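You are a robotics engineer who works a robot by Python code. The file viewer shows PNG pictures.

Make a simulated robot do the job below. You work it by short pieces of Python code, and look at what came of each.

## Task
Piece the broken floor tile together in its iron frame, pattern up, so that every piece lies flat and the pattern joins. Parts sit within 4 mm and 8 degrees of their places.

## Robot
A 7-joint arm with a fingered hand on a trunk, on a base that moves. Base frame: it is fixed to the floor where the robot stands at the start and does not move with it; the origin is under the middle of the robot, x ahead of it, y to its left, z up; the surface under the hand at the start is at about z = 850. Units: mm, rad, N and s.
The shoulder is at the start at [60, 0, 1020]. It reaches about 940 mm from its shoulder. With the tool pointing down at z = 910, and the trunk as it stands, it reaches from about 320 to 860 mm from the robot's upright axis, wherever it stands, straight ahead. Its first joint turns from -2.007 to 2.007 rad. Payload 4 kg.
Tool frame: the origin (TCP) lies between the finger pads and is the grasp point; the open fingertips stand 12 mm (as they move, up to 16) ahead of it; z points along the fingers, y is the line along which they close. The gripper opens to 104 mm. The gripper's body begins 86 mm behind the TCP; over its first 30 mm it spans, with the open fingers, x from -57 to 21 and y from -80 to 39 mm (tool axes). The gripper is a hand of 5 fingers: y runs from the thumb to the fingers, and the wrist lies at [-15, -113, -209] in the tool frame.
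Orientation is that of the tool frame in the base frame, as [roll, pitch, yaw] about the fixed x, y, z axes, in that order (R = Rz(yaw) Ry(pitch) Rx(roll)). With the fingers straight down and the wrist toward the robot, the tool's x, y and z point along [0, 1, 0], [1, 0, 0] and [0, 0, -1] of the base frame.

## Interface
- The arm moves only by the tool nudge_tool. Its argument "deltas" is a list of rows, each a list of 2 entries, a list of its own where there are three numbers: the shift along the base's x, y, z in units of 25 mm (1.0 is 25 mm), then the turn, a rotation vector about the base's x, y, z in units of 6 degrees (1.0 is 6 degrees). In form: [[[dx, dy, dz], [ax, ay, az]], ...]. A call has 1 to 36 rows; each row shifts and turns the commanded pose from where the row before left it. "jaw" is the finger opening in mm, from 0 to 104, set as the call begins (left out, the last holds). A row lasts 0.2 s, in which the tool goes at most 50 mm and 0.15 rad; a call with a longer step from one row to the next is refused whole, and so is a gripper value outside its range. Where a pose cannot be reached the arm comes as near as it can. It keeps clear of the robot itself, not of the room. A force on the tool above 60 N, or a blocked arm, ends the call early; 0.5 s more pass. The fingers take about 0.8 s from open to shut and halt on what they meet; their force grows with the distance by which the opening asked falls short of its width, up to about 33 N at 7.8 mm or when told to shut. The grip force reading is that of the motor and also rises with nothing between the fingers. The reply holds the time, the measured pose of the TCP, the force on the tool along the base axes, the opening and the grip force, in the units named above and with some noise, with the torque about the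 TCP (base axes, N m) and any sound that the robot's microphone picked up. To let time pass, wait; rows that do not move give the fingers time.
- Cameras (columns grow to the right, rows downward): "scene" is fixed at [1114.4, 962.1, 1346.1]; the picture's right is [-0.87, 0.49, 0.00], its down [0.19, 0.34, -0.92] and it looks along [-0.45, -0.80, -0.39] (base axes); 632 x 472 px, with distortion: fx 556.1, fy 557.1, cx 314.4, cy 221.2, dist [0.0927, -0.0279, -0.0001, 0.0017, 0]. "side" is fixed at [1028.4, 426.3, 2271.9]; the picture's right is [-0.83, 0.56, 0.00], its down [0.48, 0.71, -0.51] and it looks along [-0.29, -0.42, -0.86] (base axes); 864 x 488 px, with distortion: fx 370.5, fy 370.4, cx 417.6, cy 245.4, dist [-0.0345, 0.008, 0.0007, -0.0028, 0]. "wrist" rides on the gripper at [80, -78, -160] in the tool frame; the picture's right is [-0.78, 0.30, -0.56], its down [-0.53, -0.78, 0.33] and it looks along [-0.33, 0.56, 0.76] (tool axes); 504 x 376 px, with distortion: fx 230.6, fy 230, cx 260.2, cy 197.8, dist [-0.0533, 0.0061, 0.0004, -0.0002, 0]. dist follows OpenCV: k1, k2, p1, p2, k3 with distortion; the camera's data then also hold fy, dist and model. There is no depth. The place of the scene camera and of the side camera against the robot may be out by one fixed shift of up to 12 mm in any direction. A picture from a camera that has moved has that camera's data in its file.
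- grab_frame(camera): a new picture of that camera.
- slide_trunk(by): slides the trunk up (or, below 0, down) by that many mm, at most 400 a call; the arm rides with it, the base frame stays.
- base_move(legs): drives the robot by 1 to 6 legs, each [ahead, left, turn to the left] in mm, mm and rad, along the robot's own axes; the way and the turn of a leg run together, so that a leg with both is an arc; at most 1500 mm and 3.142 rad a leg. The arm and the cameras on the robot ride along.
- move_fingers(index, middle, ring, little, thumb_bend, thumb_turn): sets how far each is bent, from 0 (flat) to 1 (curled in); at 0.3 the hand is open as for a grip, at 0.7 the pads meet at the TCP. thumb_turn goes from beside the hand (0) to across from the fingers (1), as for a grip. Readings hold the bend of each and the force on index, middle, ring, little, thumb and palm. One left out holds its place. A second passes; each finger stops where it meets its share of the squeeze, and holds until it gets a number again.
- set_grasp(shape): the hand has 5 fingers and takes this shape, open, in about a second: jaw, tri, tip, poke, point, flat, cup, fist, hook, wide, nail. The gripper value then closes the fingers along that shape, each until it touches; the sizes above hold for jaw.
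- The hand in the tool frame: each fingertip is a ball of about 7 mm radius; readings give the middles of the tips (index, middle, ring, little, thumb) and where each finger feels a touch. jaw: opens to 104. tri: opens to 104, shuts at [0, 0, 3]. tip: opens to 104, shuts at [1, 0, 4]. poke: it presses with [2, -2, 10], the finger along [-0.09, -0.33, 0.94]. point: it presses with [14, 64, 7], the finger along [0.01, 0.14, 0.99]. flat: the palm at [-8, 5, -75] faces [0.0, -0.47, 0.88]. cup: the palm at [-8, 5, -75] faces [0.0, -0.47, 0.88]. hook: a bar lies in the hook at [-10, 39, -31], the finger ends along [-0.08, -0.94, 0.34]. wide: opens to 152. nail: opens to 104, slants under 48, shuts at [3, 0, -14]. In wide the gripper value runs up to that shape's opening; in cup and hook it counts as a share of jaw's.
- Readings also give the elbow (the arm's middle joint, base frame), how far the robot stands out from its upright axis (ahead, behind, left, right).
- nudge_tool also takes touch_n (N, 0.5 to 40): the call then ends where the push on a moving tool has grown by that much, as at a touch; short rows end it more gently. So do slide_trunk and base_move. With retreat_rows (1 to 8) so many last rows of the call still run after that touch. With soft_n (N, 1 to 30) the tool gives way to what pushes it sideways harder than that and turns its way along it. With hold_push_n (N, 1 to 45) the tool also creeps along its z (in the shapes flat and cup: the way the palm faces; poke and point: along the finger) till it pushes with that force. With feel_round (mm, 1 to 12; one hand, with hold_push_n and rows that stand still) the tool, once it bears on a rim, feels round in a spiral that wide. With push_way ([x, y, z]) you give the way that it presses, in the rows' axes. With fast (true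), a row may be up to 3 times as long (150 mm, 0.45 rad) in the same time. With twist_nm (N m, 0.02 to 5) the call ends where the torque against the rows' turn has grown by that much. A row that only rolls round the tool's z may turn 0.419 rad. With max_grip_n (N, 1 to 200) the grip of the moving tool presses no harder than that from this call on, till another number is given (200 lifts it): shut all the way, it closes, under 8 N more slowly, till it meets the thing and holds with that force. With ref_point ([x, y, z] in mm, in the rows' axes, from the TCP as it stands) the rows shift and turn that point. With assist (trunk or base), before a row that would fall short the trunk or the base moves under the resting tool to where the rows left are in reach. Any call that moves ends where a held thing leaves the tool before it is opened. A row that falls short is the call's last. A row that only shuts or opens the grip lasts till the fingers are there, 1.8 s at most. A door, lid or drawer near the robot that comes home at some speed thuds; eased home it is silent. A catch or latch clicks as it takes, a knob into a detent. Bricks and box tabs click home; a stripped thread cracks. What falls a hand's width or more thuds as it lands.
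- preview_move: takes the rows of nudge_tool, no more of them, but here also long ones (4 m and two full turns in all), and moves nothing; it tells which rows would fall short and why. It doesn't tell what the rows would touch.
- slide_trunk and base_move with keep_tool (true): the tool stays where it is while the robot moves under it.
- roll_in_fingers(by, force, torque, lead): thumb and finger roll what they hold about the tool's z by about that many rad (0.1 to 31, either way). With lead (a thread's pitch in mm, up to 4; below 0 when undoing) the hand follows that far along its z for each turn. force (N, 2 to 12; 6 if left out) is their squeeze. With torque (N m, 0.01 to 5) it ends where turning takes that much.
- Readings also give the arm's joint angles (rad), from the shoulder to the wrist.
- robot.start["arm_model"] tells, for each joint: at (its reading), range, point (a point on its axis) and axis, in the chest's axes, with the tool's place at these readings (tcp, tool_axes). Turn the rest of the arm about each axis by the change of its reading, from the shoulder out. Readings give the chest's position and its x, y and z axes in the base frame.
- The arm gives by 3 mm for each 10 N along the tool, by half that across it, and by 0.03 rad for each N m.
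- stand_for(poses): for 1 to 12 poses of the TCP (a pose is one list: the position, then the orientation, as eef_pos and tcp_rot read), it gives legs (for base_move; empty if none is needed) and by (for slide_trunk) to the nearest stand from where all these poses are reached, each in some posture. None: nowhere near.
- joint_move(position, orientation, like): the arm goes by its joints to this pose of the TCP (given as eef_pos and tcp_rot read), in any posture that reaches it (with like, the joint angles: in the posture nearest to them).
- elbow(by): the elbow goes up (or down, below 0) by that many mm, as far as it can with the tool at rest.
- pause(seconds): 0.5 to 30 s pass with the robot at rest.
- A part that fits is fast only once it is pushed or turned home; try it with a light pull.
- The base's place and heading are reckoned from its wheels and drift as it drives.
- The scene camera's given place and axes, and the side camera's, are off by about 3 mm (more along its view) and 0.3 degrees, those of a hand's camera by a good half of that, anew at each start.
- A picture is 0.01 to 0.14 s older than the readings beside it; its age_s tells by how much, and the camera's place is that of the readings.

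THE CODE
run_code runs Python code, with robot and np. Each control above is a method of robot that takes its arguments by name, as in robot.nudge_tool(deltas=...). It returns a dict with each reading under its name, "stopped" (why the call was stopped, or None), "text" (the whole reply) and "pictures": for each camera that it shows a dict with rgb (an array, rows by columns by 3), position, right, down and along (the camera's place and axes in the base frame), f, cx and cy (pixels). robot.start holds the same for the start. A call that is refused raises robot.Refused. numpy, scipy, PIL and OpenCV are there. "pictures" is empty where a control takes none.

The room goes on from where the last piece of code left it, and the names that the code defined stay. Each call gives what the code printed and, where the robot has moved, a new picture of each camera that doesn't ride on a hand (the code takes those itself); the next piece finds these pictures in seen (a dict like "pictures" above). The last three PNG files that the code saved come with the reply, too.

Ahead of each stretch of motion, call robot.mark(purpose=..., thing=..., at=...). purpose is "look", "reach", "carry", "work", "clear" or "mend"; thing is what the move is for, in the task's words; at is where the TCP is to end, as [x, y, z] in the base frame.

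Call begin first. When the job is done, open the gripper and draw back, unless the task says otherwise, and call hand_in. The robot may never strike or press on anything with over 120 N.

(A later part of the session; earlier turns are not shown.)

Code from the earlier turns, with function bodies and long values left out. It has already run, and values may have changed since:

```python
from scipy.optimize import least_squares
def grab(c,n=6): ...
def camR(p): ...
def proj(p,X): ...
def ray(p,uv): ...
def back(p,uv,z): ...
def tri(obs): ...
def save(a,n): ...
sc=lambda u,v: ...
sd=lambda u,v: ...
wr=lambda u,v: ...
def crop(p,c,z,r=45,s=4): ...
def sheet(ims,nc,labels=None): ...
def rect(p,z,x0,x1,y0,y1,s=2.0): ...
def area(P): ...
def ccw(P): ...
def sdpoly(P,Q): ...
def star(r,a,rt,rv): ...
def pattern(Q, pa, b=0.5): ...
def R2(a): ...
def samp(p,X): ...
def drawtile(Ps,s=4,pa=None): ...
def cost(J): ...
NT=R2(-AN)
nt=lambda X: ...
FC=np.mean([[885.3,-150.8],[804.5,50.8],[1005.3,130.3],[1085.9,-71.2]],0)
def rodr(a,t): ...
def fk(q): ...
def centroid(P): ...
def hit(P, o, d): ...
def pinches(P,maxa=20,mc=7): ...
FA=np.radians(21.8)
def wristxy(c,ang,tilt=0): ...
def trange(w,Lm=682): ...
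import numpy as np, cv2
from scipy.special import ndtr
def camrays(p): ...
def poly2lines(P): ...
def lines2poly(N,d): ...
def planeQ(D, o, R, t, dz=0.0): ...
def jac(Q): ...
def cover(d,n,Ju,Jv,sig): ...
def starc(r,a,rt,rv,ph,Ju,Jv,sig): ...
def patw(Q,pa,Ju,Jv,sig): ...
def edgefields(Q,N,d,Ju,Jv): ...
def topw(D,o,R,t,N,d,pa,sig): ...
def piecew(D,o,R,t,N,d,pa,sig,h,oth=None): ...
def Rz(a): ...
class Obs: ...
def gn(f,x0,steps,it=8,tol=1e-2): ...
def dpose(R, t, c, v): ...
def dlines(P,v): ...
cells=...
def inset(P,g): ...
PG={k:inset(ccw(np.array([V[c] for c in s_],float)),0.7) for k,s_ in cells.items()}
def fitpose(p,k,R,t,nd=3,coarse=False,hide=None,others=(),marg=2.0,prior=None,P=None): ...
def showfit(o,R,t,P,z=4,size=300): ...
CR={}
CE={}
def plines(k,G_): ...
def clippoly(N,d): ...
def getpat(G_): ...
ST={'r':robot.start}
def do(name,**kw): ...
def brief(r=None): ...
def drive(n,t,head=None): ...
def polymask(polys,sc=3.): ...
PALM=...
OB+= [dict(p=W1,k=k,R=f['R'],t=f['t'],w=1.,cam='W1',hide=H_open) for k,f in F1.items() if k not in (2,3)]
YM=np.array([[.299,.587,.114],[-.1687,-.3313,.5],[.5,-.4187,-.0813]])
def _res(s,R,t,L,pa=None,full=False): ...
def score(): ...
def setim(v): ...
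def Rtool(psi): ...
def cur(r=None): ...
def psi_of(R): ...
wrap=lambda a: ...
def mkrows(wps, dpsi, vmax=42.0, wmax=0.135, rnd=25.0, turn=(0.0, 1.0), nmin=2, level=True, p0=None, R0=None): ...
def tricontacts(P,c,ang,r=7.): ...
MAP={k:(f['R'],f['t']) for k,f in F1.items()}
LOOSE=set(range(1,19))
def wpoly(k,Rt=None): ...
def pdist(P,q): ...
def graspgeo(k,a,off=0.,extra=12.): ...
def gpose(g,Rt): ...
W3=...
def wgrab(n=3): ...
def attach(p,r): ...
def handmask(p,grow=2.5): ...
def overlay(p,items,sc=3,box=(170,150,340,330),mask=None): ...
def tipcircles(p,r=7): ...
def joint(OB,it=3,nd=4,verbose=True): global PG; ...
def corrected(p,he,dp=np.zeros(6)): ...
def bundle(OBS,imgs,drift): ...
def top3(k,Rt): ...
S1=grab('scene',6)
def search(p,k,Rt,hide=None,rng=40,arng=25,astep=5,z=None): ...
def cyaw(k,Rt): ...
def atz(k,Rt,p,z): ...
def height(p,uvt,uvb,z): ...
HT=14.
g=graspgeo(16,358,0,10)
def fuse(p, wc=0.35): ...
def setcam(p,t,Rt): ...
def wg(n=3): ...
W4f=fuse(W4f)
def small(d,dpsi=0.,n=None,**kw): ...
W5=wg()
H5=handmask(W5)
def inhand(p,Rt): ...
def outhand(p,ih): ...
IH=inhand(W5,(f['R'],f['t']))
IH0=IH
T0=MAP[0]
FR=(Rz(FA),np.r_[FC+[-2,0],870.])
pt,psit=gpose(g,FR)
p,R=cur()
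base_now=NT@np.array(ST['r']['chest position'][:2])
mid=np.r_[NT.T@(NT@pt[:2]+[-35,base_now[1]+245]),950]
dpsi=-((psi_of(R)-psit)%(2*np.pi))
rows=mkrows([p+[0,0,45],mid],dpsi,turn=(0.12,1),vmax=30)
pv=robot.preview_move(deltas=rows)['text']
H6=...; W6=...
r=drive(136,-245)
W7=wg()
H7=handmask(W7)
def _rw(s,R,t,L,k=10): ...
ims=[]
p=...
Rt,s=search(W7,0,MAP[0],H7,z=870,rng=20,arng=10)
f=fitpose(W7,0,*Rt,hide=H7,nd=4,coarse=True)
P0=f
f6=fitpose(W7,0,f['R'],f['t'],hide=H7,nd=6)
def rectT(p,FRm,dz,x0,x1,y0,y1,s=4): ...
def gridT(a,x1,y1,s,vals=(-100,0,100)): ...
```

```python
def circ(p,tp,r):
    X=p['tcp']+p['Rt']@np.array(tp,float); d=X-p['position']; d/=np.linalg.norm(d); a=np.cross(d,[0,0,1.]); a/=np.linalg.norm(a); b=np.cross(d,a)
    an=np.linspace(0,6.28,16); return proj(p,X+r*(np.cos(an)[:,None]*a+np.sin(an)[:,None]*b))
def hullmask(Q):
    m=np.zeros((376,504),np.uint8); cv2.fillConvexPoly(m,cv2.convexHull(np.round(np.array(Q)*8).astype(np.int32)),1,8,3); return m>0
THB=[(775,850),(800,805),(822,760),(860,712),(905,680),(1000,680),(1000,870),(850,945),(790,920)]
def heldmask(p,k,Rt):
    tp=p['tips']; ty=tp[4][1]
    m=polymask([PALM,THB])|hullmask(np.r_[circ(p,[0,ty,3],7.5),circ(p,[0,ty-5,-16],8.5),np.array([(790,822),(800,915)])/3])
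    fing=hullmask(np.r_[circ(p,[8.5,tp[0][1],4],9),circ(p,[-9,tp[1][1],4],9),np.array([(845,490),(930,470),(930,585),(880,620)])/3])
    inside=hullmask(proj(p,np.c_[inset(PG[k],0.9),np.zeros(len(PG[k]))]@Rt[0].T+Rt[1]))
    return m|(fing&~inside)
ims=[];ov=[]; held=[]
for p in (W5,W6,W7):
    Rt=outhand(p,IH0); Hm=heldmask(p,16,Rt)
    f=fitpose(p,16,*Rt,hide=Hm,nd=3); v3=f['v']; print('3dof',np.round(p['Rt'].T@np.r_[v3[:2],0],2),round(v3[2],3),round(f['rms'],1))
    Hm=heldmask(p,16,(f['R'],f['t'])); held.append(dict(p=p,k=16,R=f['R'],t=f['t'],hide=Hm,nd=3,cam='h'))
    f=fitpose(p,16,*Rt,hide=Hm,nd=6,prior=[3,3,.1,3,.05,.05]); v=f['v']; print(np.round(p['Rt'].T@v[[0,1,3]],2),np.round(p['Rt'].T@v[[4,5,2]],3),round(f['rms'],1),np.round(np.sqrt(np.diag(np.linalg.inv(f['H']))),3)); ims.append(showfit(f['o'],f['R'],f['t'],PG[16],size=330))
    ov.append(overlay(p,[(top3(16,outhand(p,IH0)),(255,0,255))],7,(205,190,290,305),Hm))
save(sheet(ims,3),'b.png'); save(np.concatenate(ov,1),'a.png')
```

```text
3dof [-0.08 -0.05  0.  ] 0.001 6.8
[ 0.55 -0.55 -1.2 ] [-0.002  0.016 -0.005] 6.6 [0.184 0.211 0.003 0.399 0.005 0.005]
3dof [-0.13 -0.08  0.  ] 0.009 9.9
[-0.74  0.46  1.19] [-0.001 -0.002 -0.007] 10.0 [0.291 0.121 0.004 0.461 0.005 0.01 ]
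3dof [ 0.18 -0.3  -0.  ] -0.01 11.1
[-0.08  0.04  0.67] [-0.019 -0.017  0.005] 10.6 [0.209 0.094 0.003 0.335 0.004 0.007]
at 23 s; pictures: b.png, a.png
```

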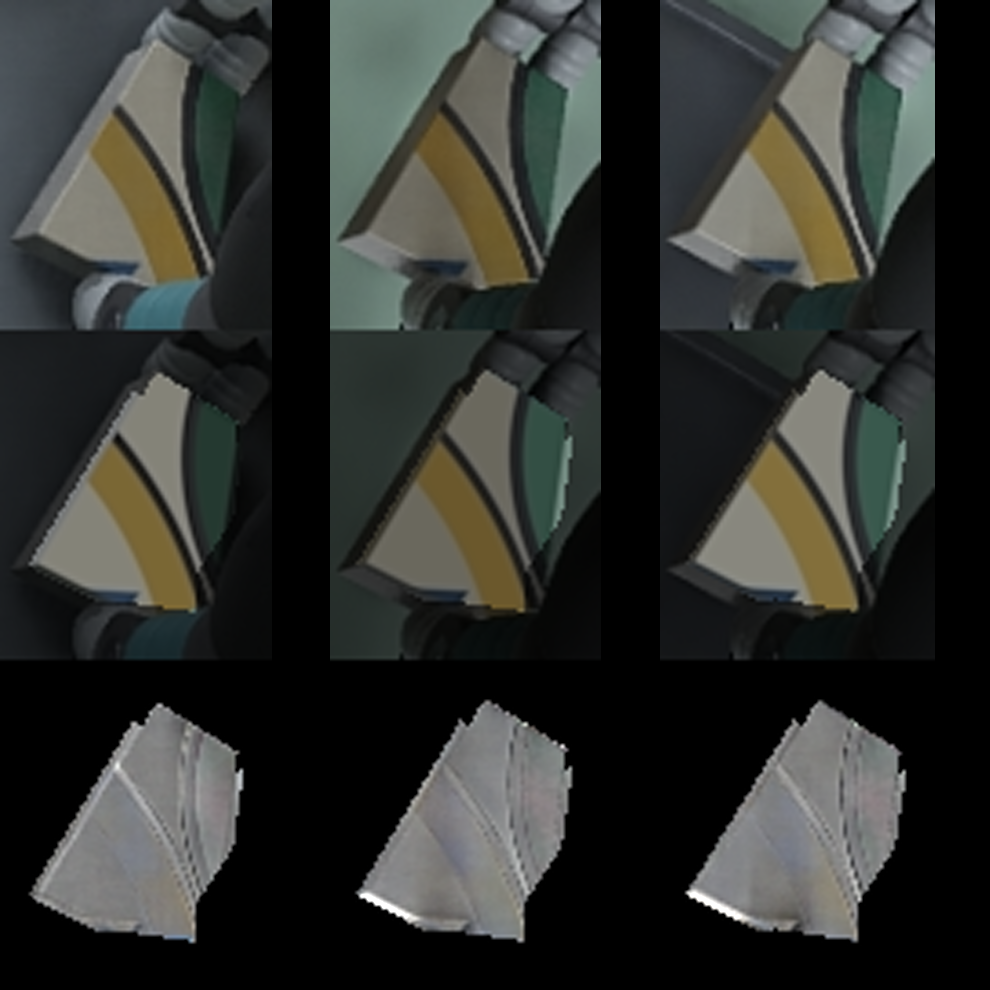

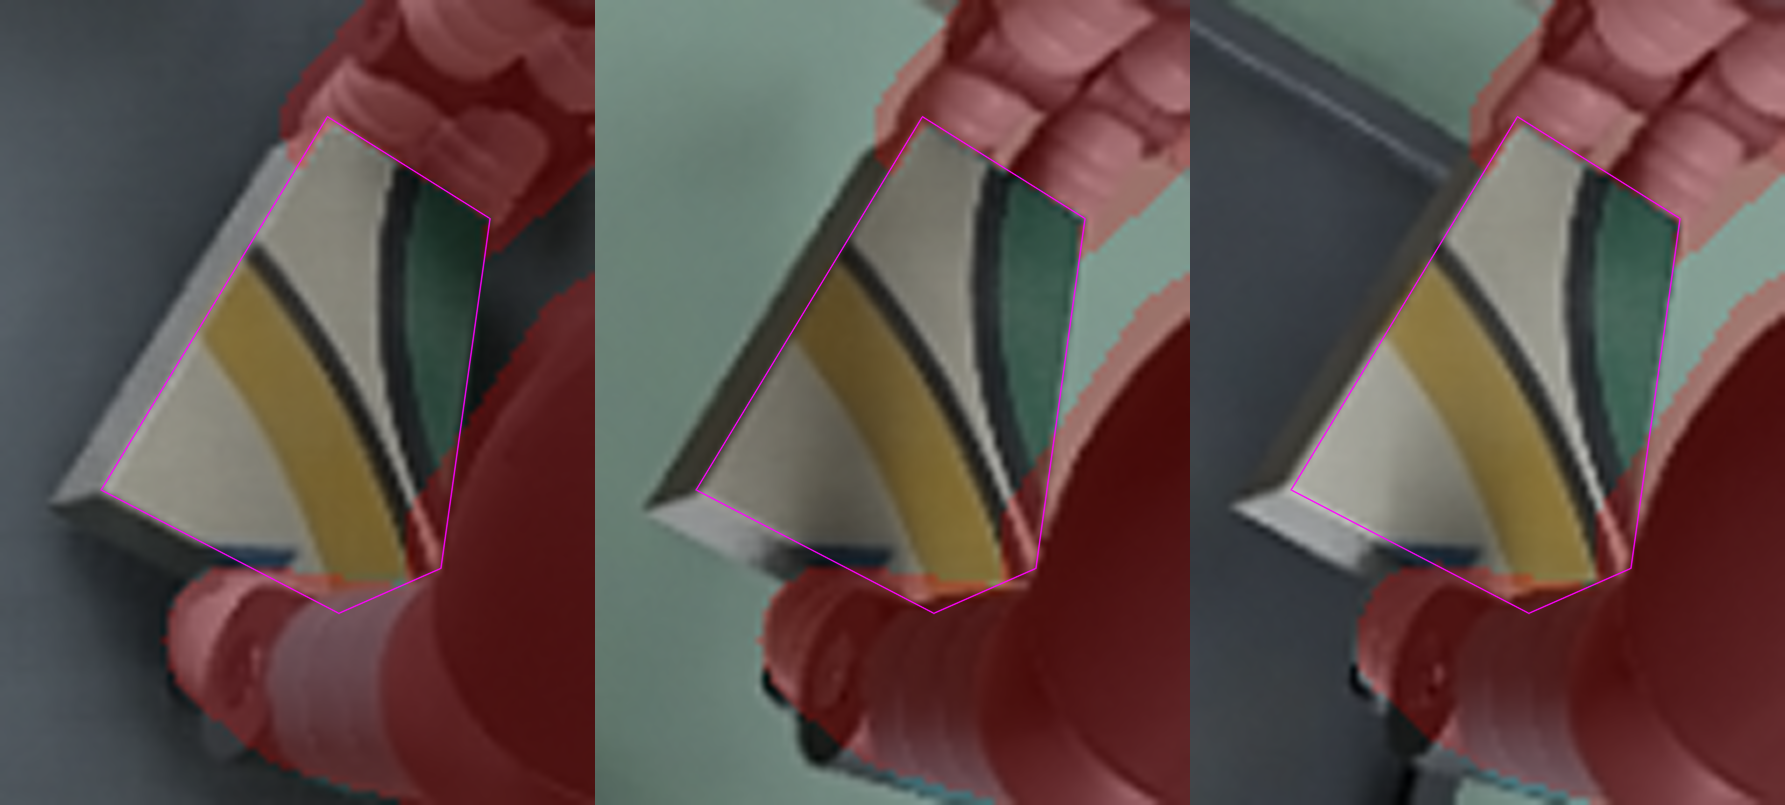

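```python
def piecew(D,o,R,t,N,d,pa,sig,h,oth=None):
    Q,ol=planeQ(D,o,R,t); Ju,Jv=jac(Q); e=edgefields(Q,N,d,Ju,Jv); ct=ndtr(-e/sig); al=ct.prod(-1)
    W=patw(Q,pa,Ju,Jv,sig)*al[...,None]; rest=1-al
    if oth is not None:
        W=W+oth*np.minimum(1,rest/(oth.sum(-1)+1e-6))[...,None]; rest=np.maximum(1-W.sum(-1),0)
    ex=np.exp((e-e.max(-1,keepdims=True))*2.0); ex/=ex.sum(-1,keepdims=True)
    Qb,_=planeQ(D,o,R,t,-h); Jub,Jvb=jac(Qb); cb=ndtr(-edgefields(Qb,N,d,Jub,Jvb)/sig)
    fs=np.clip((cb-ct)/(1-ct+1e-6),0,1)*((N@ol[:2]-d)>0); O=ex*rest[...,None]
    Tn=np.c_[-N[:,1],N[:,0]]; Pv=lines2poly(N,d); s0=(Pv*Tn).sum(1); s1=(np.roll(Pv,-1,0)*Tn).sum(1)
    u=np.clip((Q@Tn.T-(s0+s1)/2)/np.maximum(np.abs(s1-s0)/2,12),-1,1); h0=np.maximum(-u,0);h2=np.maximum(u,0);h1=1-h0-h2
    A=O*fs;B=O-A
    return np.concatenate([W,A*h0,A*h1,A*h2,B*h0,B*h1,B*h2],-1),e.max(-1)
def gblur(W,s): return cv2.GaussianBlur(W,(0,0),s)
RIM=dict(Ho=108.5,dz=-9.5)
PL={0:np.zeros(3)}   # placed: offset of centroid (x,y) and turn in the tile frame
def placedRt(k,FRm,v=None):
    v=PL[k] if v is None else v; c=np.r_[centroid(PG[k]),0]; Rl=Rz(v[2]); tl=c+[v[0],v[1],0]-Rl@c
    return FRm[0]@Rl,FRm[0]@tl+FRm[1]
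def relpose(k,Rt,FRm):
    c=np.r_[centroid(PG[k]),0]; X=FRm[0].T@(Rt[0]@c+Rt[1]-FRm[1])-c; Rl=FRm[0].T@Rt[0]
    return np.array([X[0],X[1],np.arctan2(Rl[1,0],Rl[0,0])]),X[2]
def prismmask(p,k,Rt,grow=1.5):
    P=inset(PG[k],-grow); X=np.r_[np.c_[P,np.zeros(len(P))],np.c_[P,np.full(len(P),-HT)]]@Rt[0].T+Rt[1]; uv=proj(p,X)
    return hullmask(uv) if uv.min()>-900 else np.zeros((376,504),bool)
def rimpts(p,FRm,hide,rg=3.0):
    Yl=((p['rgb']@YM[0]).astype(np.float32)/150)**2.2; gr=(p['rgb'][...,1]-0.5*(p['rgb'][...,0]+p['rgb'][...,2])).astype(np.float32)
    cl=FRm[0].T@(p['position']-FRm[1]); out=[]; ss=np.arange(-rg-1.5,rg+1.51,.1)
    for n in np.array([(1,0),(0,1),(-1,0),(0,-1)],float):
        tn=np.array([-n[1],n[0]])
        if cl[:2]@n>RIM['Ho']-5: continue
        for a in np.arange(-102,103,4.):
            Q=n*(RIM['Ho']+ss[:,None,None])+tn*(a+np.array([-1.5,-.5,.5,1.5])[None,:,None])
            uv=proj(p,np.concatenate([Q,np.full(Q.shape[:2]+(1,),RIM['dz'])],-1)@FRm[0].T+FRm[1]).astype(np.float32)
            if uv.min()<3 or uv[...,0].max()>500 or uv[...,1].max()>372: continue
            if hide[np.round(uv[...,1]).astype(int),np.round(uv[...,0]).astype(int)].any(): continue
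            y=cv2.remap(Yl,uv[...,0],uv[...,1],cv2.INTER_LINEAR).mean(1); g_=cv2.remap(gr,uv[...,0],uv[...,1],cv2.INTER_LINEAR).mean(1)
            lo,hi=y[:10].mean(),y[-10:].mean()
            if hi<2*lo or g_[-10:].mean()<g_[:10].mean()+5: continue
            dy=np.convolve(np.gradient(y),np.ones(7)/7,'same'); i=8+dy[8:-8].argmax(); j0,j1=max(i-16,0),min(i+16,len(y)-1); mid=(y[j0]+y[j1])/2
            s=np.interp(mid,np.maximum.accumulate(y[j0:j1+1]),ss[j0:j1+1])
            X=FRm[0]@np.r_[n*(RIM['Ho']+s)+tn*a,RIM['dz']]+FRm[1]; out.append((n,proj(p,X),s,a))
    return out
def toframe(p,uv,FRm,dz):
    Q,_=planeQ(ray(p,uv),p['position'],FRm[0],FRm[1],dz); return Q
FR=(P0['R'],P0['t']); H7a=handmask(W7)|prismmask(W7,16,outhand(W7,IH0),2)|prismmask(W7,0,FR,0)
rp=rimpts(W7,FR,H7a)
for n in ((1,0),(0,1),(0,-1)): print(n,[(int(a),round(s,2)) for n_,uv,s,a in rp if tuple(n_)==n][::2])
def delta(p,k,Rt,FRm,tgt=(0,0,0),h=0.):
    # tool shift and turn about the TCP that bring the held piece to tgt, h above its seat
    Rg,tg=placedRt(k,FRm,np.array(tgt,float)); dR=Rg@Rt[0].T; dps=np.arctan2(dR[1,0]-dR[0,1],dR[0,0]+dR[1,1]); c=np.r_[centroid(PG[k]),0]
    now=Rt[0]@c+Rt[1]; want=Rg@c+tg+[0,0,h]; tcp2=want-Rz(dps)@(now-p['tcp'])
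    return tcp2-p['tcp'],dps
f=fitpose(W7,16,held[2]['R'],held[2]['t'],hide=held[2]['hide']); IH=inhand(W7,(f['R'],f['t'])); print(f['v'],f['rms'])
d,dps=delta(W7,16,outhand(W7,IH),FR,(-1,0,0),9); print(d,dps)
robot.mark(purpose='carry',thing='tile piece 16 (far edge)',at=(W7['tcp']+d-[0,0,9]).tolist())
p,R=cur(); rows=mkrows([p+d+[0,0,18],p+d],dps,vmax=24,rnd=14,turn=(0,.7)); pv=robot.preview_move(deltas=rows)['text']; print(pv)
if pv.startswith('every'):
    r=do('nudge_tool',deltas=rows); brief(); W8=wg()
    save(cv2.resize(W8['rgb'],None,fx=3,fy=3,interpolation=cv2.INTER_CUBIC),'a.png')
```

```text
(1, 0) [(-62, np.float64(0.09)), (-54, np.float64(0.28)), (-46, np.float64(0.01)), (-38, np.float64(0.0)), (-30, np.float64(0.38)), (-22, np.float64(0.26)), (-14, np.float64(0.28)), (-6, np.float64(0.3)), (2, np.float64(0.36)), (10, np.float64(0.21)), (18, np.float64(0.27)), (26, np.float64(0.4))]
(0, 1) [(-102, np.float64(0.19)), (-94, np.float64(0.28)), (-86, np.float64(0.46)), (-78, np.float64(0.37)), (-70, np.float64(0.46)), (-62, np.float64(0.45)), (-54, np.float64(0.52)), (-46, np.float64(0.49)), (-38, np.float64(0.52)), (-30, np.float64(0.46)), (-22, np.float64(0.62)), (-14, np.float64(0.55)), (-6, np.float64(0.62)), (2, np.float64(0.61)), (10, np.float64(0.56))]
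(0, -1) [(-62, np.float64(0.86)), (-54, np.float64(0.9)), (-46, np.float64(0.97)), (-38, np.float64(0.85)), (-30, np.float64(0.89)), (-22, np.float64(0.92)), (-14, np.float64(0.85)), (-6, np.float64(0.82))]
[-0.02499241  0.03003455 -0.0015212 ] 7.399360764264117
[ 30.3231758   19.1896675  -68.61538447] 0.025681885254330662
every row is in reach
fingertips at the last pose, as now bent (base frame): [[1055.0, -20.0, 875.0], [1061.0, -36.0, 876.0], [1034.0, -64.0, 945.0], [1036.0, -76.0, 950.0], [997.0, -50.0, 876.0]]
{'time': 25.6, 'eef_pos': [1031.5, -38.3, 879.0], 'tcp_rot': [3.139, -0.004, 1.927], 'contact_force': [-0.3, 0.0, -0.8], 'finger_gap': 49.1, 'grasp_force': 8.8, 'finger forces': [4.1, 4.6, 0.1, 0.0, 8.7, 0.0], 'joint angles': [0.234, 1.134, -0.061, 0.663, 0.302, 0.728, -0.398], 'robot x, y, heading': [214.4, -184.7, 0.364], 'chest position': [219.8, -185.9, 1020.1]}
at 26 s; pictures: scene, side, a.png
```

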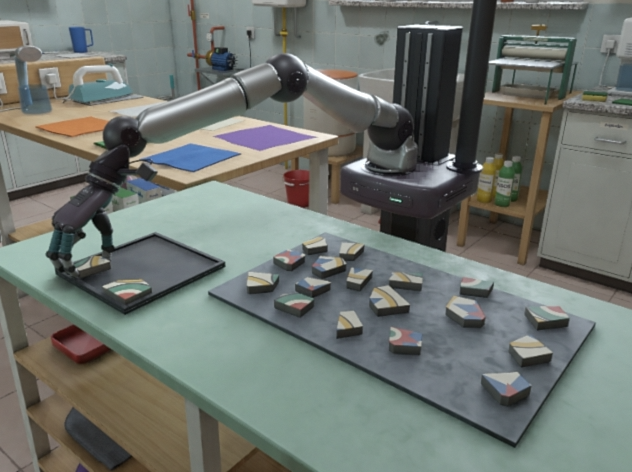

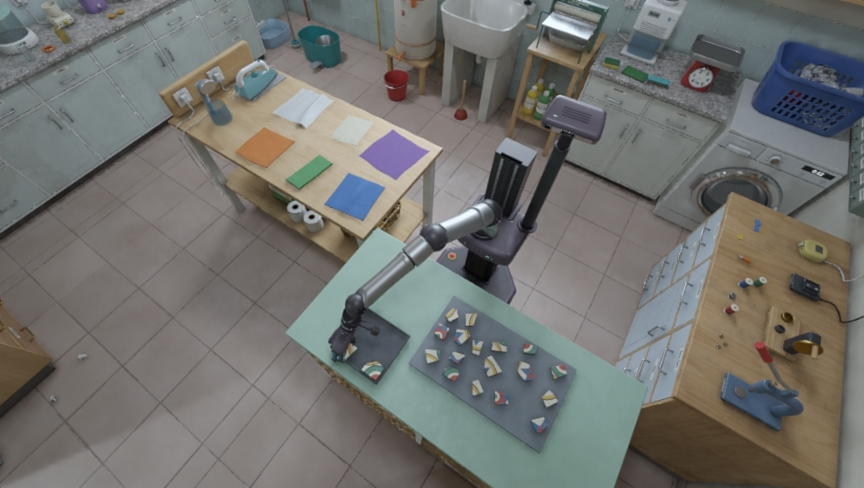

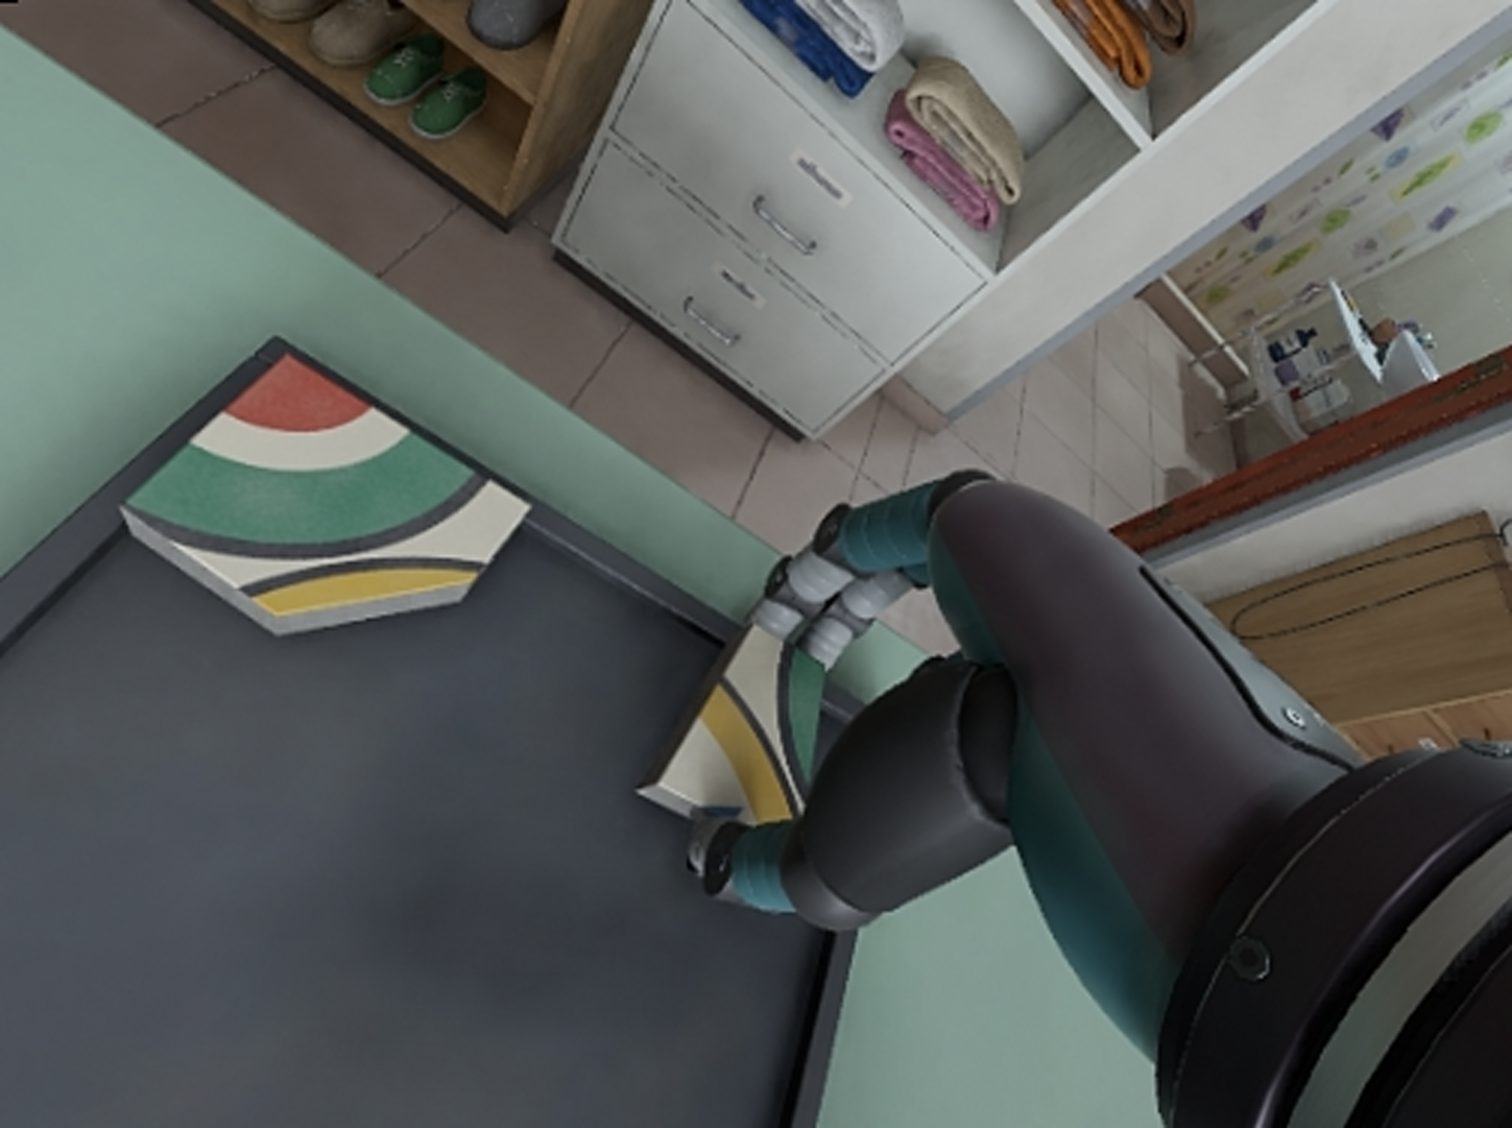

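```python
ADJ={k:set() for k in cells}
for c,v in CR.items():
    own=[k for k in cells if any(c==c_ for c_,_ in CE[k] if isinstance(c_,str))]
    for a in own:
        for b in own:
            if a!=b: ADJ[a].add(b)
def framemeas(p,FRm,hide,ks=None,coarse=False):
    pm={}
    for k in (ks or PL):
        oth=[(PG[j],*placedRt(j,FRm)) for j in PL if j in ADJ[k]]
        f=fitpose(p,k,*placedRt(k,FRm),hide=hide,others=oth,marg=1.5,coarse=coarse)
        if f and f['n']>250:
            sd=np.sqrt(np.diag(np.linalg.inv(f['H']+np.eye(3)*1e-6))); f['sd']=sd
            vis=f['n']/max(cv2.contourArea(proj(p,top3(k,(f['R'],f['t']))).astype(np.float32)),1); f['vis']=vis
            pm[k]=f
    h=hide.copy()
    for k in PL: h|=prismmask(p,k,placedRt(k,FRm),-1.0)
    return pm,h
def vpts(k):
    c=centroid(PG[k]); return np.c_[c+(PG[k]-c)*0.55,np.zeros(len(PG[k]))]
def frameres(p,FRm,pm,rp,Ho=None,dz=None,PLx=None):
    Ho=Ho or RIM['Ho']; dz=dz or RIM['dz']; r=[]
    for k,f in pm.items():
        uv=proj(p,vpts(k)@f['R'].T+f['t']); Rk,tk=placedRt(k,FRm,None if PLx is None else PLx[k])
        sg=np.hypot(0.22,3*np.hypot(*f['sd'][:2]))/min(1,f['vis']+.15)**2*f.get('loose',1)
        r.append(((proj(p,vpts(k)@Rk.T+tk)-uv)/sg).ravel())
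    if rp:
        Q=toframe(p,[x[1] for x in rp],FRm,dz); r.append(((Q*np.array([x[0] for x in rp])).sum(1)-Ho)/0.4)
    return np.concatenate(r)
def frpose(FRm,p,v):
    c=(FRm[0].T@(p['tcp']-FRm[1]))[:2]; return dpose(FRm[0],FRm[1],c,v)
def solveframe(p,FRm,pm,rp):
    pri=np.array([10,10,.03,.7,.003,.003])
    s=least_squares(lambda v:np.r_[frameres(p,frpose(FRm,p,v),pm,rp),v/pri],np.zeros(6),x_scale=pri,loss='soft_l1')
    return frpose(FRm,p,s.x),s
f=fitpose(W8,16,*outhand(W8,IH),hide=heldmask(W8,16,outhand(W8,IH))); print('in hand',f['v'],f['rms']); IH=inhand(W8,(f['R'],f['t']))
views=[]
for p in (W7,W8):
    hd=handmask(p)|prismmask(p,16,outhand(p,IH),2)
    pm,h=framemeas(p,FR,hd,coarse=True); FRp,s=solveframe(p,FR,pm,[]); pm,h=framemeas(p,FRp,hd); rp=rimpts(p,FRp,h); views.append((p,pm,rp,hd)); print(len(rp),pm[0]['rms'],pm[0]['sd'])
pri=np.array([10,10,.03,.7,.003,.003])
def fb(x):
    return np.concatenate([np.r_[frameres(p,frpose(FR,p,x[5+6*i:11+6*i]),pm,rp,x[0],x[1],{0:x[2:5]}),x[5+6*i:11+6*i]/pri] for i,(p,pm,rp,hd) in enumerate(views)]+[x[2:5]/[.15,.15,.003]])
s=least_squares(fb,np.r_[108.5,-9.5,np.zeros(15)],x_scale='jac',loss='soft_l1'); print(np.round(s.x,3),np.round(np.sqrt(np.diag(np.linalg.inv(s.jac.T@s.jac))),3)[:11],np.sqrt(np.mean(s.fun**2)))
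RIM['Ho'],RIM['dz']=s.x[:2]; FR8=frpose(FR,W8,s.x[11:17])
print(relpose(16,outhand(W8,IH),FR8))
save(gridT(rectT(W8,FR8,RIM['dz'],-60,120,-120,120,6)*1.6,120,120,6,(-101,101,-109,109)),'a.png')
```

```text
in hand [-0.12729865 -0.61723073  0.0169282 ] 7.387042105976815
70 7.1446406246663665 [0.02441824 0.01652223 0.00074005]
45 6.3100090574413334 [0.01450641 0.00966682 0.0004283 ]
[ 1.0903e+02 -9.8010e+00  6.9000e-02  7.1000e-02  1.0000e-03 -3.4700e-01
 -2.8600e-01 -1.0000e-03  6.4500e-01 -1.0000e-03  1.0000e-03  9.9900e-01
 -2.3400e-01 -1.0000e-03  2.0800e-01 -2.0000e-03  1.0000e-03] [0.628 1.218 0.146 0.161 0.002 0.352 0.178 0.002 0.446 0.003 0.003] 0.23269007071452572
(array([ 1.39267655, -0.16072398,  0.01652535]), np.float64(8.573852339376502))
at 26 s; pictures: a.png
```

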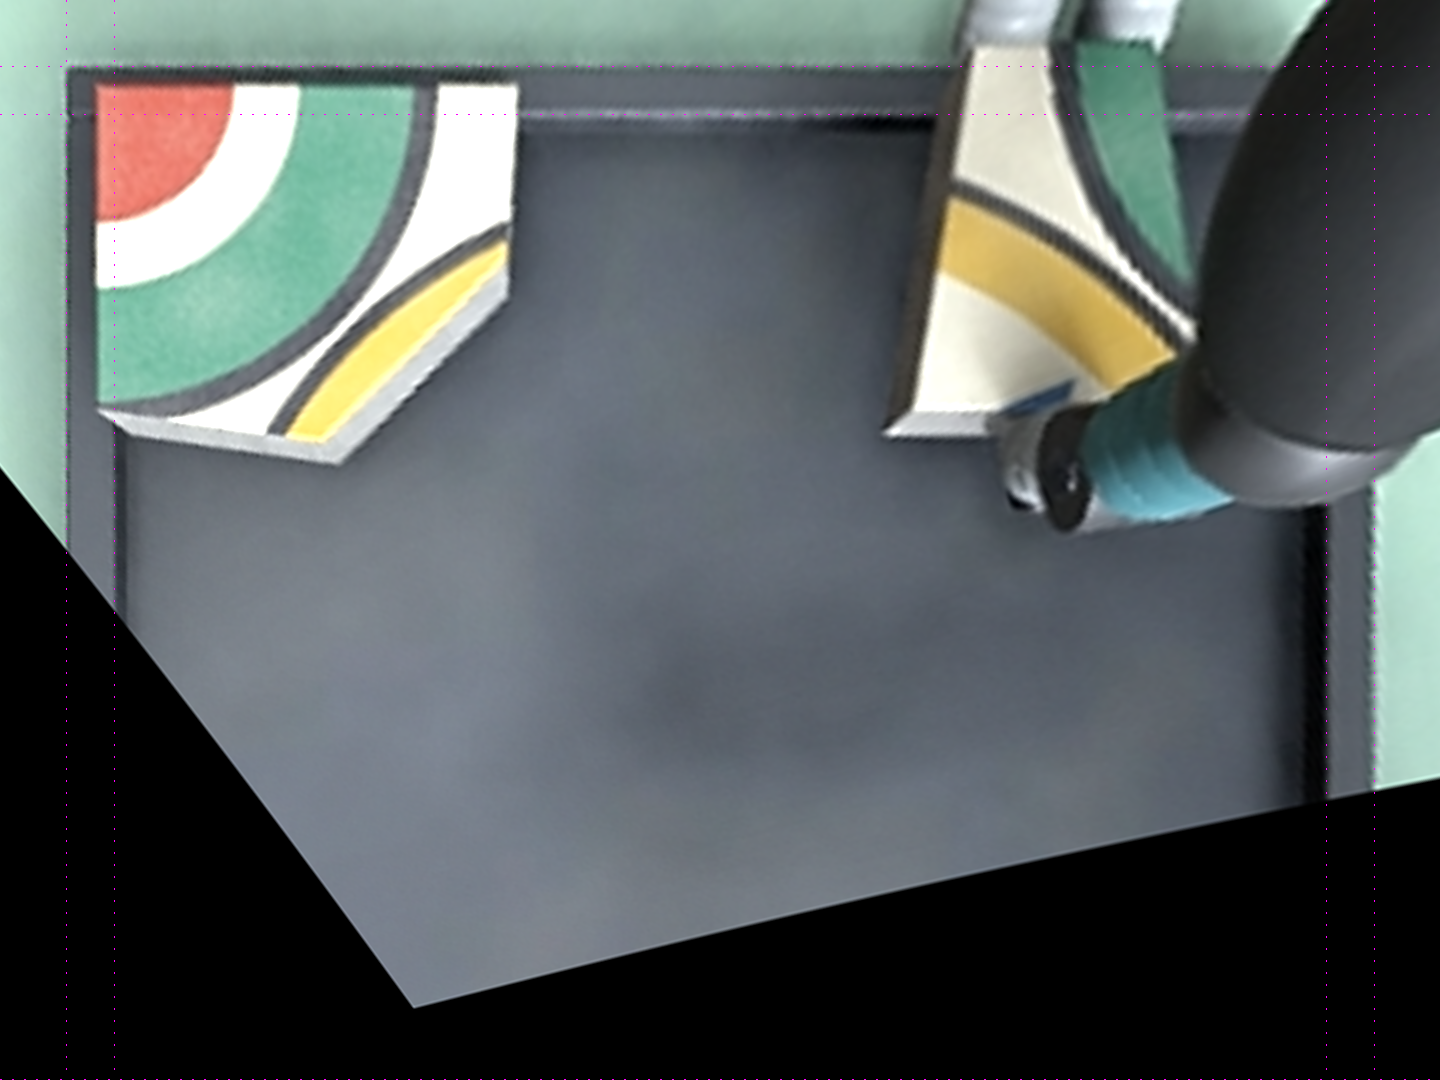

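```python
RIM.update(Ho=109.12,dz=-10.); ZFS=[871.5+.6,871.5+.2]; FR=(Rz(np.arctan2(FR8[0][1,0],FR8[0][0,0])),np.r_[FR8[1][:2],871.9])
def locate(p,k=None,coarse=False,upd=None,verbose=True):
    global IH,FR
    hd=handmask(p); out={}
    if k is not None:
        Rt=outhand(p,IH); f=fitpose(p,k,*Rt,hide=heldmask(p,k,Rt),coarse=coarse); Rt=(f['R'],f['t'])
        if np.abs(f['v'][:2]).max()>0.7: f=fitpose(p,k,*Rt,hide=heldmask(p,k,Rt)); Rt=(f['R'],f['t'])
        ih=inhand(p,Rt); c=np.r_[centroid(PG[k]),0]
        if verbose: print(' in hand moved',np.round(ih[0]@c+ih[1]-IH[0]@c-IH[1],2),'rms',round(f['rms'],1))
        IH=ih; hd=hd|prismmask(p,k,Rt,2); out['held']=f
    near=sorted(PL,key=lambda j:np.linalg.norm(top3(j,placedRt(j,FR)).mean(0)-p['position']))[:9]
    pm,h=framemeas(p,FR,hd,ks=near[:4],coarse=True); FRp,s=solveframe(p,FR,pm,[])
    pm,h=framemeas(p,FRp,hd); rp=rimpts(p,FRp,h)
    for j in (upd or []):
        if j in pm: pm[j]['loose']=30
    FRp,s=solveframe(p,FRp if False else FR,pm,rp)
    rel={}
    for j,f in pm.items():
        uv=proj(p,vpts(j)@f['R'].T+f['t']); Q=toframe(p,uv,FRp,0); A=vpts(j)[:,:2]; c=centroid(PG[j])
        a,b=A-A.mean(0),Q-Q.mean(0); th=np.arctan2((a[:,0]*b[:,1]-a[:,1]*b[:,0]).sum(),(a*b).sum())
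        rel[j]=np.r_[Q.mean(0)+R2(th)@(c-A.mean(0))-c,th]
    if verbose:
        print(' frame fit',np.round(s.x,3),'rim pts',len(rp),'res',round(float(np.sqrt(np.mean(s.fun**2))),2))
        print(' placed',{j:(np.round(v[:2],2).tolist(),round(float(np.degrees(v[2])),1),round(pm[j]['rms']),round(pm[j]['vis'],1)) for j,v in rel.items()})
    out.update(FR=FRp,pm=pm,rel=rel,hd=hd,x=s.x)
    if k is not None:
        v,h_=relpose(k,Rt,FRp); out.update(v=v,h=h_,Rt=Rt)
        if verbose: print(' held at',np.round(v[:2],2),round(np.degrees(v[2]),2),'h',round(h_,2))
    return out
tg=(0.4,-0.4,0)
d,dps=delta(W8,16,outhand(W8,IH),FR8,tg,0); print(d,dps)
r=do('nudge_tool',deltas=small([d[0],d[1],-2],dps,1)+small([0,0,d[2]+2-1.0],0,3),touch_n=2); brief()
W9=wg(); L9=locate(W9,16)
save(overlay(W9,[(top3(16,L9['Rt']),(255,0,255)),(top3(16,placedRt(16,L9['FR'],np.array(tg))),(0,255,0))],7,(190,170,310,320)),'a.png')
```

```text
[-0.849466   -0.63561468 -8.57163863] -0.01653624797282869
STOPPED nudge_tool stopped in row 4: the force on the tool changed by as much as was asked; the commanded pose now lies on the row's line, as far along as the tool got
{'time': 27.1, 'eef_pos': [1029.0, -39.6, 875.6], 'tcp_rot': [3.138, -0.004, 1.91], 'contact_force': [-0.6, -0.1, 0.8], 'finger_gap': 49.1, 'grasp_force': 9.3, 'finger forces': [5.6, 4.4, 0.1, 0.0, 8.8, 0.0], 'joint angles': [0.229, 1.127, -0.066, 0.689, 0.302, 0.705, -0.382], 'robot x, y, heading': [214.4, -184.7, 0.364], 'chest position': [219.7, -185.9, 1020.0]}
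 in hand moved [-0.05  0.19  0.  ] rms 7.3
 frame fit [-0.888  0.088 -0.001  0.087 -0.003  0.   ] rim pts 43 res 0.25
 placed {0: ([0.03, 0.04], 0.1, 7, 1.0)}
 held at [-0.23 -0.59] -0.21 h 4.15
at 27 s; pictures: scene, side, a.png
```

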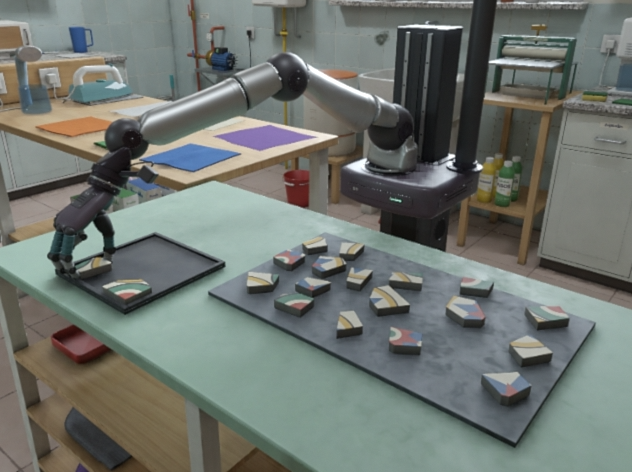

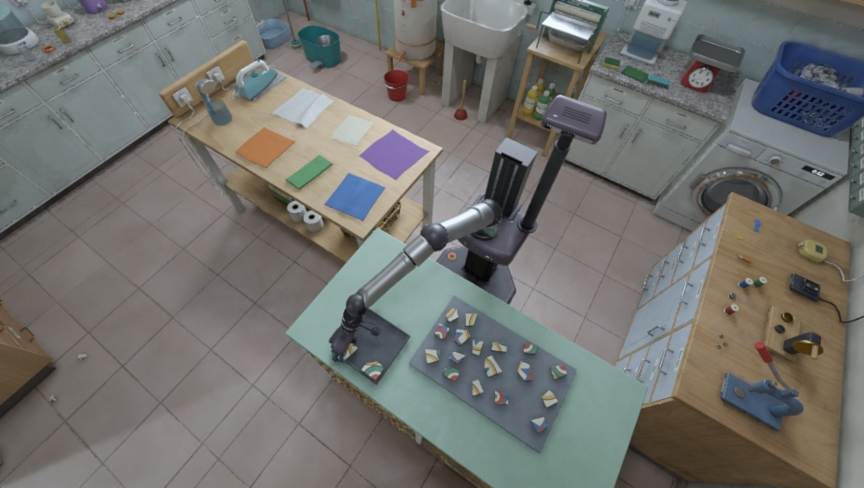

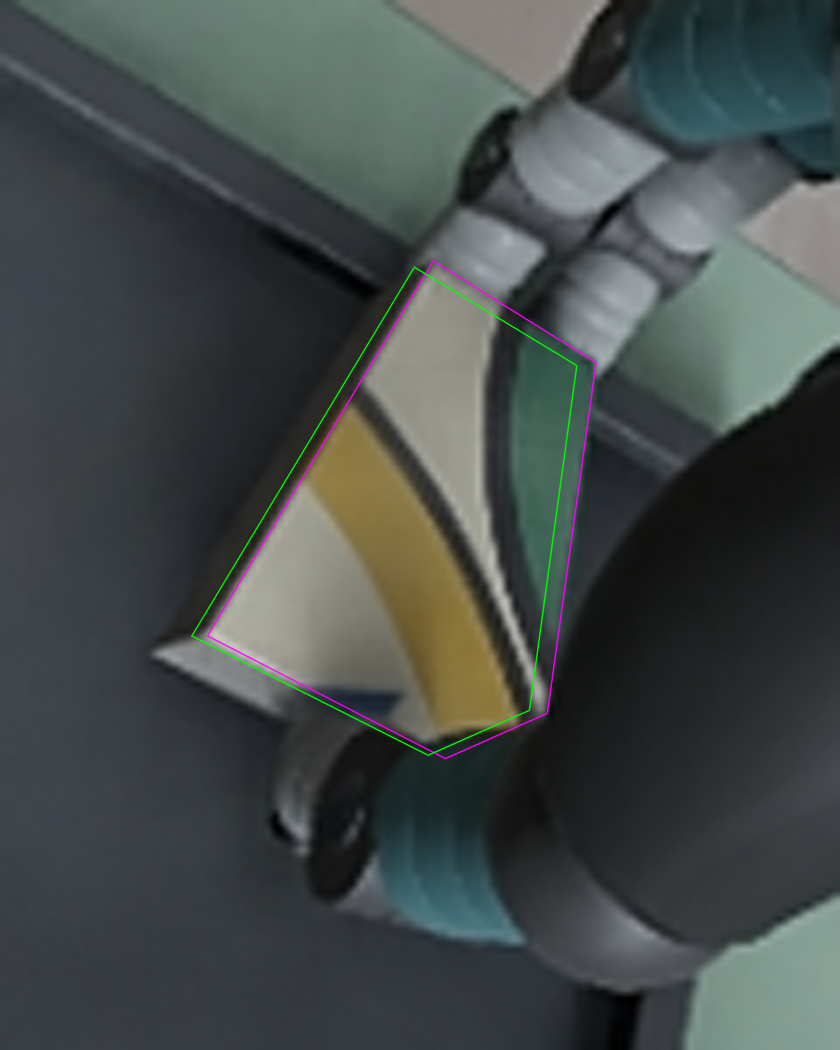

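```python
robot.mark(purpose='clear',thing='tile piece 16 (far edge)',at=ST['r']['eef_pos'])
r=do('nudge_tool',deltas=small([0,0,0],0,2),jaw=62); brief(); print(r['fingertips'], r['text'][-200:])
PL[16]=L9['v'].copy(); LOOSE.discard(16)
W10=wg(); L10=locate(W10,upd=[16])
save(overlay(W10,[(top3(16,placedRt(16,L10['FR'],L10['rel'][16])),(255,0,255))]+tipcircles(W10),7,(190,170,310,320)),'a.png')
```

```text
{'time': 28.8, 'eef_pos': [1028.8, -39.7, 875.7], 'tcp_rot': [3.139, -0.004, 1.91], 'contact_force': [0.5, 0.0, -0.1], 'finger_gap': 62.3, 'grasp_force': 0.0, 'finger forces': [0.0, 0.1, 0.0, 0.1, 0.1, 0.0], 'joint angles': [0.229, 1.127, -0.068, 0.688, 0.3, 0.709, -0.38], 'robot x, y, heading': [214.4, -184.7, 0.364], 'chest position': [219.7, -185.9, 1020.1]}
[[9.6, 38.1, 4.0], [-9.8, 37.5, 4.3], [-25.7, -7.0, -56.0], [-36.4, -8.3, -61.5], [-1.2, -39.3, 3.4]] ding: [214.4, -184.7, 0.364]
stands out: [881.0, 276.0, 276.0, 276.0]
chest position: [219.7, -185.9, 1020.1]
chest axes: [[0.9355, 0.3534, -0.0024], [-0.3534, 0.9355, -0.0001], [0.0022, 0.0009, 1.0]]
 frame fit [-1.011e+00 -2.100e-02 -2.000e-03  1.460e-01 -1.000e-03 -1.000e-03] rim pts 44 res 0.42
 placed {0: ([0.07, 0.05], 0.0, 9, 1.0), 16: ([-0.63, -1.94], -1.0, 8, 0.9)}
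at 29 s; pictures: scene, side, a.png
```

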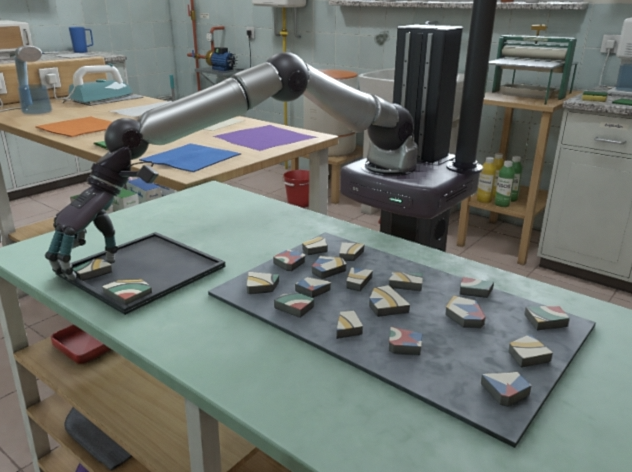

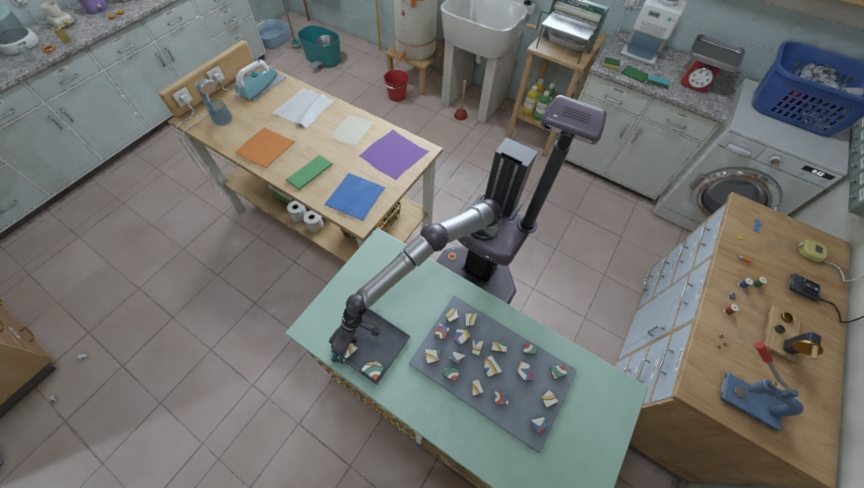

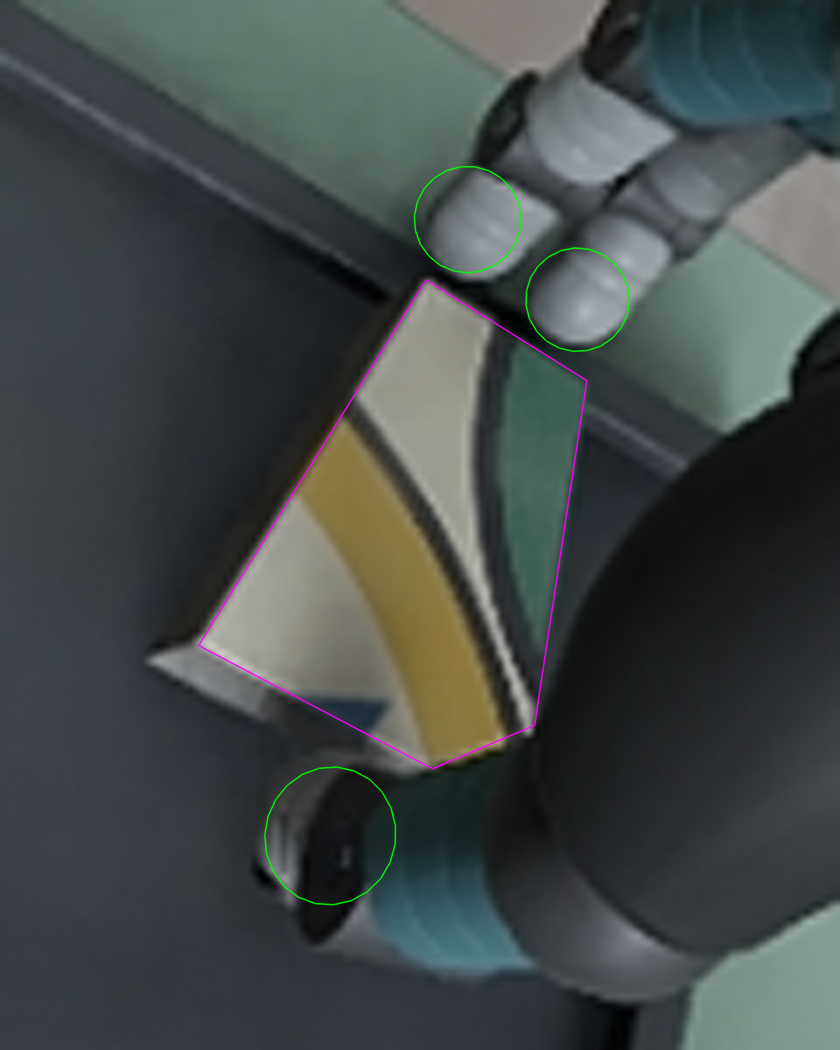

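```python
f=L10['pm'][16]; f6=fitpose(W10,16,f['R'],f['t'],hide=heldmask(W10,16,(f['R'],f['t']))|hullmask(circ(W10,[0,-42,-10],11)),nd=6); print(np.round(f6['v'],3),f6['rms'])
# scene camera: piece 16 against piece 0
S3=grab('scene',10)
o0=[o for o in OB if o['cam']=='S' and o['k']==0][0]
fs0=fitpose(S3,0,o0['R'],o0['t']); print('scene 0',cyaw(0,(fs0['R'],fs0['t'])),fs0['rms'])
save(overlay(S3,[(top3(16,placedRt(16,(fs0['R'],fs0['t']),L10['rel'][16])),(255,0,255))],12,(45,225,165,315)),'a.png')
# plane of the loose pieces in the grip picture
def matmeas(p,hide,ks,z=None):
    out={}
    for k in ks:
        uv=proj(p,top3(k,MAP[k]))
        if uv.min()<-30 or uv[:,0].max()>520 or uv[:,1].max()>400: continue
        f=fitpose(p,k,*MAP[k],hide=hide,coarse=True)
        if f and f['n']>400 and f['rms']<14: out[k]=f
    return out
MM={}
for nm,p in (('W3',fuse(W3)),('W4',W4f),('W5',W5)):
    hd=handmask(p); mm=matmeas(p,hd,[15,13,12,7,8,6,14]); MM[nm]=(p,mm)
    for k,f in mm.items():
        f4=fitpose(p,k,f['R'],f['t'],hide=hd,nd=4); print(nm,k,np.round(cyaw(k,(f4['R'],f4['t'])),2),round(f4['rms'],1),f4['n'],np.round(np.sqrt(np.diag(np.linalg.inv(f4['H'])))[3],2))
```

```text
[ 0.513 -0.294 -0.006 -0.864  0.007  0.014] 6.826583833234099
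scene 0 [984.98050944  76.1771088  872.          21.14731231] 6.217838781465845
W3 15 [664.15 423.6  872.05 143.22] 4.6 3298 0.17
W3 13 [ 528.63  403.28  872.51 -103.65] 5.0 2157 0.17
W3 7 [457.59 352.   872.61 -49.17] 5.7 997 0.38
W3 8 [426.63 472.92 872.39 -26.08] 6.4 680 0.35
W3 6 [547.42 278.04 872.12 -40.31] 5.1 2420 0.16
W4 15 [663.76 424.58 872.27 143.23] 4.8 5525 0.1
W4 13 [ 528.23  404.36  873.09 -103.66] 4.9 2799 0.12
W4 7 [456.94 353.03 873.03 -49.24] 6.8 1172 0.27
W4 8 [427.02 473.82 873.72 -26.19] 5.3 800 0.26
W5 15 [664.51 424.01 872.35 143.23] 4.8 6938 0.07
W5 13 [ 528.87  403.78  872.71 -103.66] 5.3 3097 0.1
W5 7 [457.63 352.46 872.6  -49.16] 5.7 1249 0.22
W5 8 [427.07 473.35 872.85 -26.03] 5.4 828 0.22
at 29 s; pictures: a.png
```

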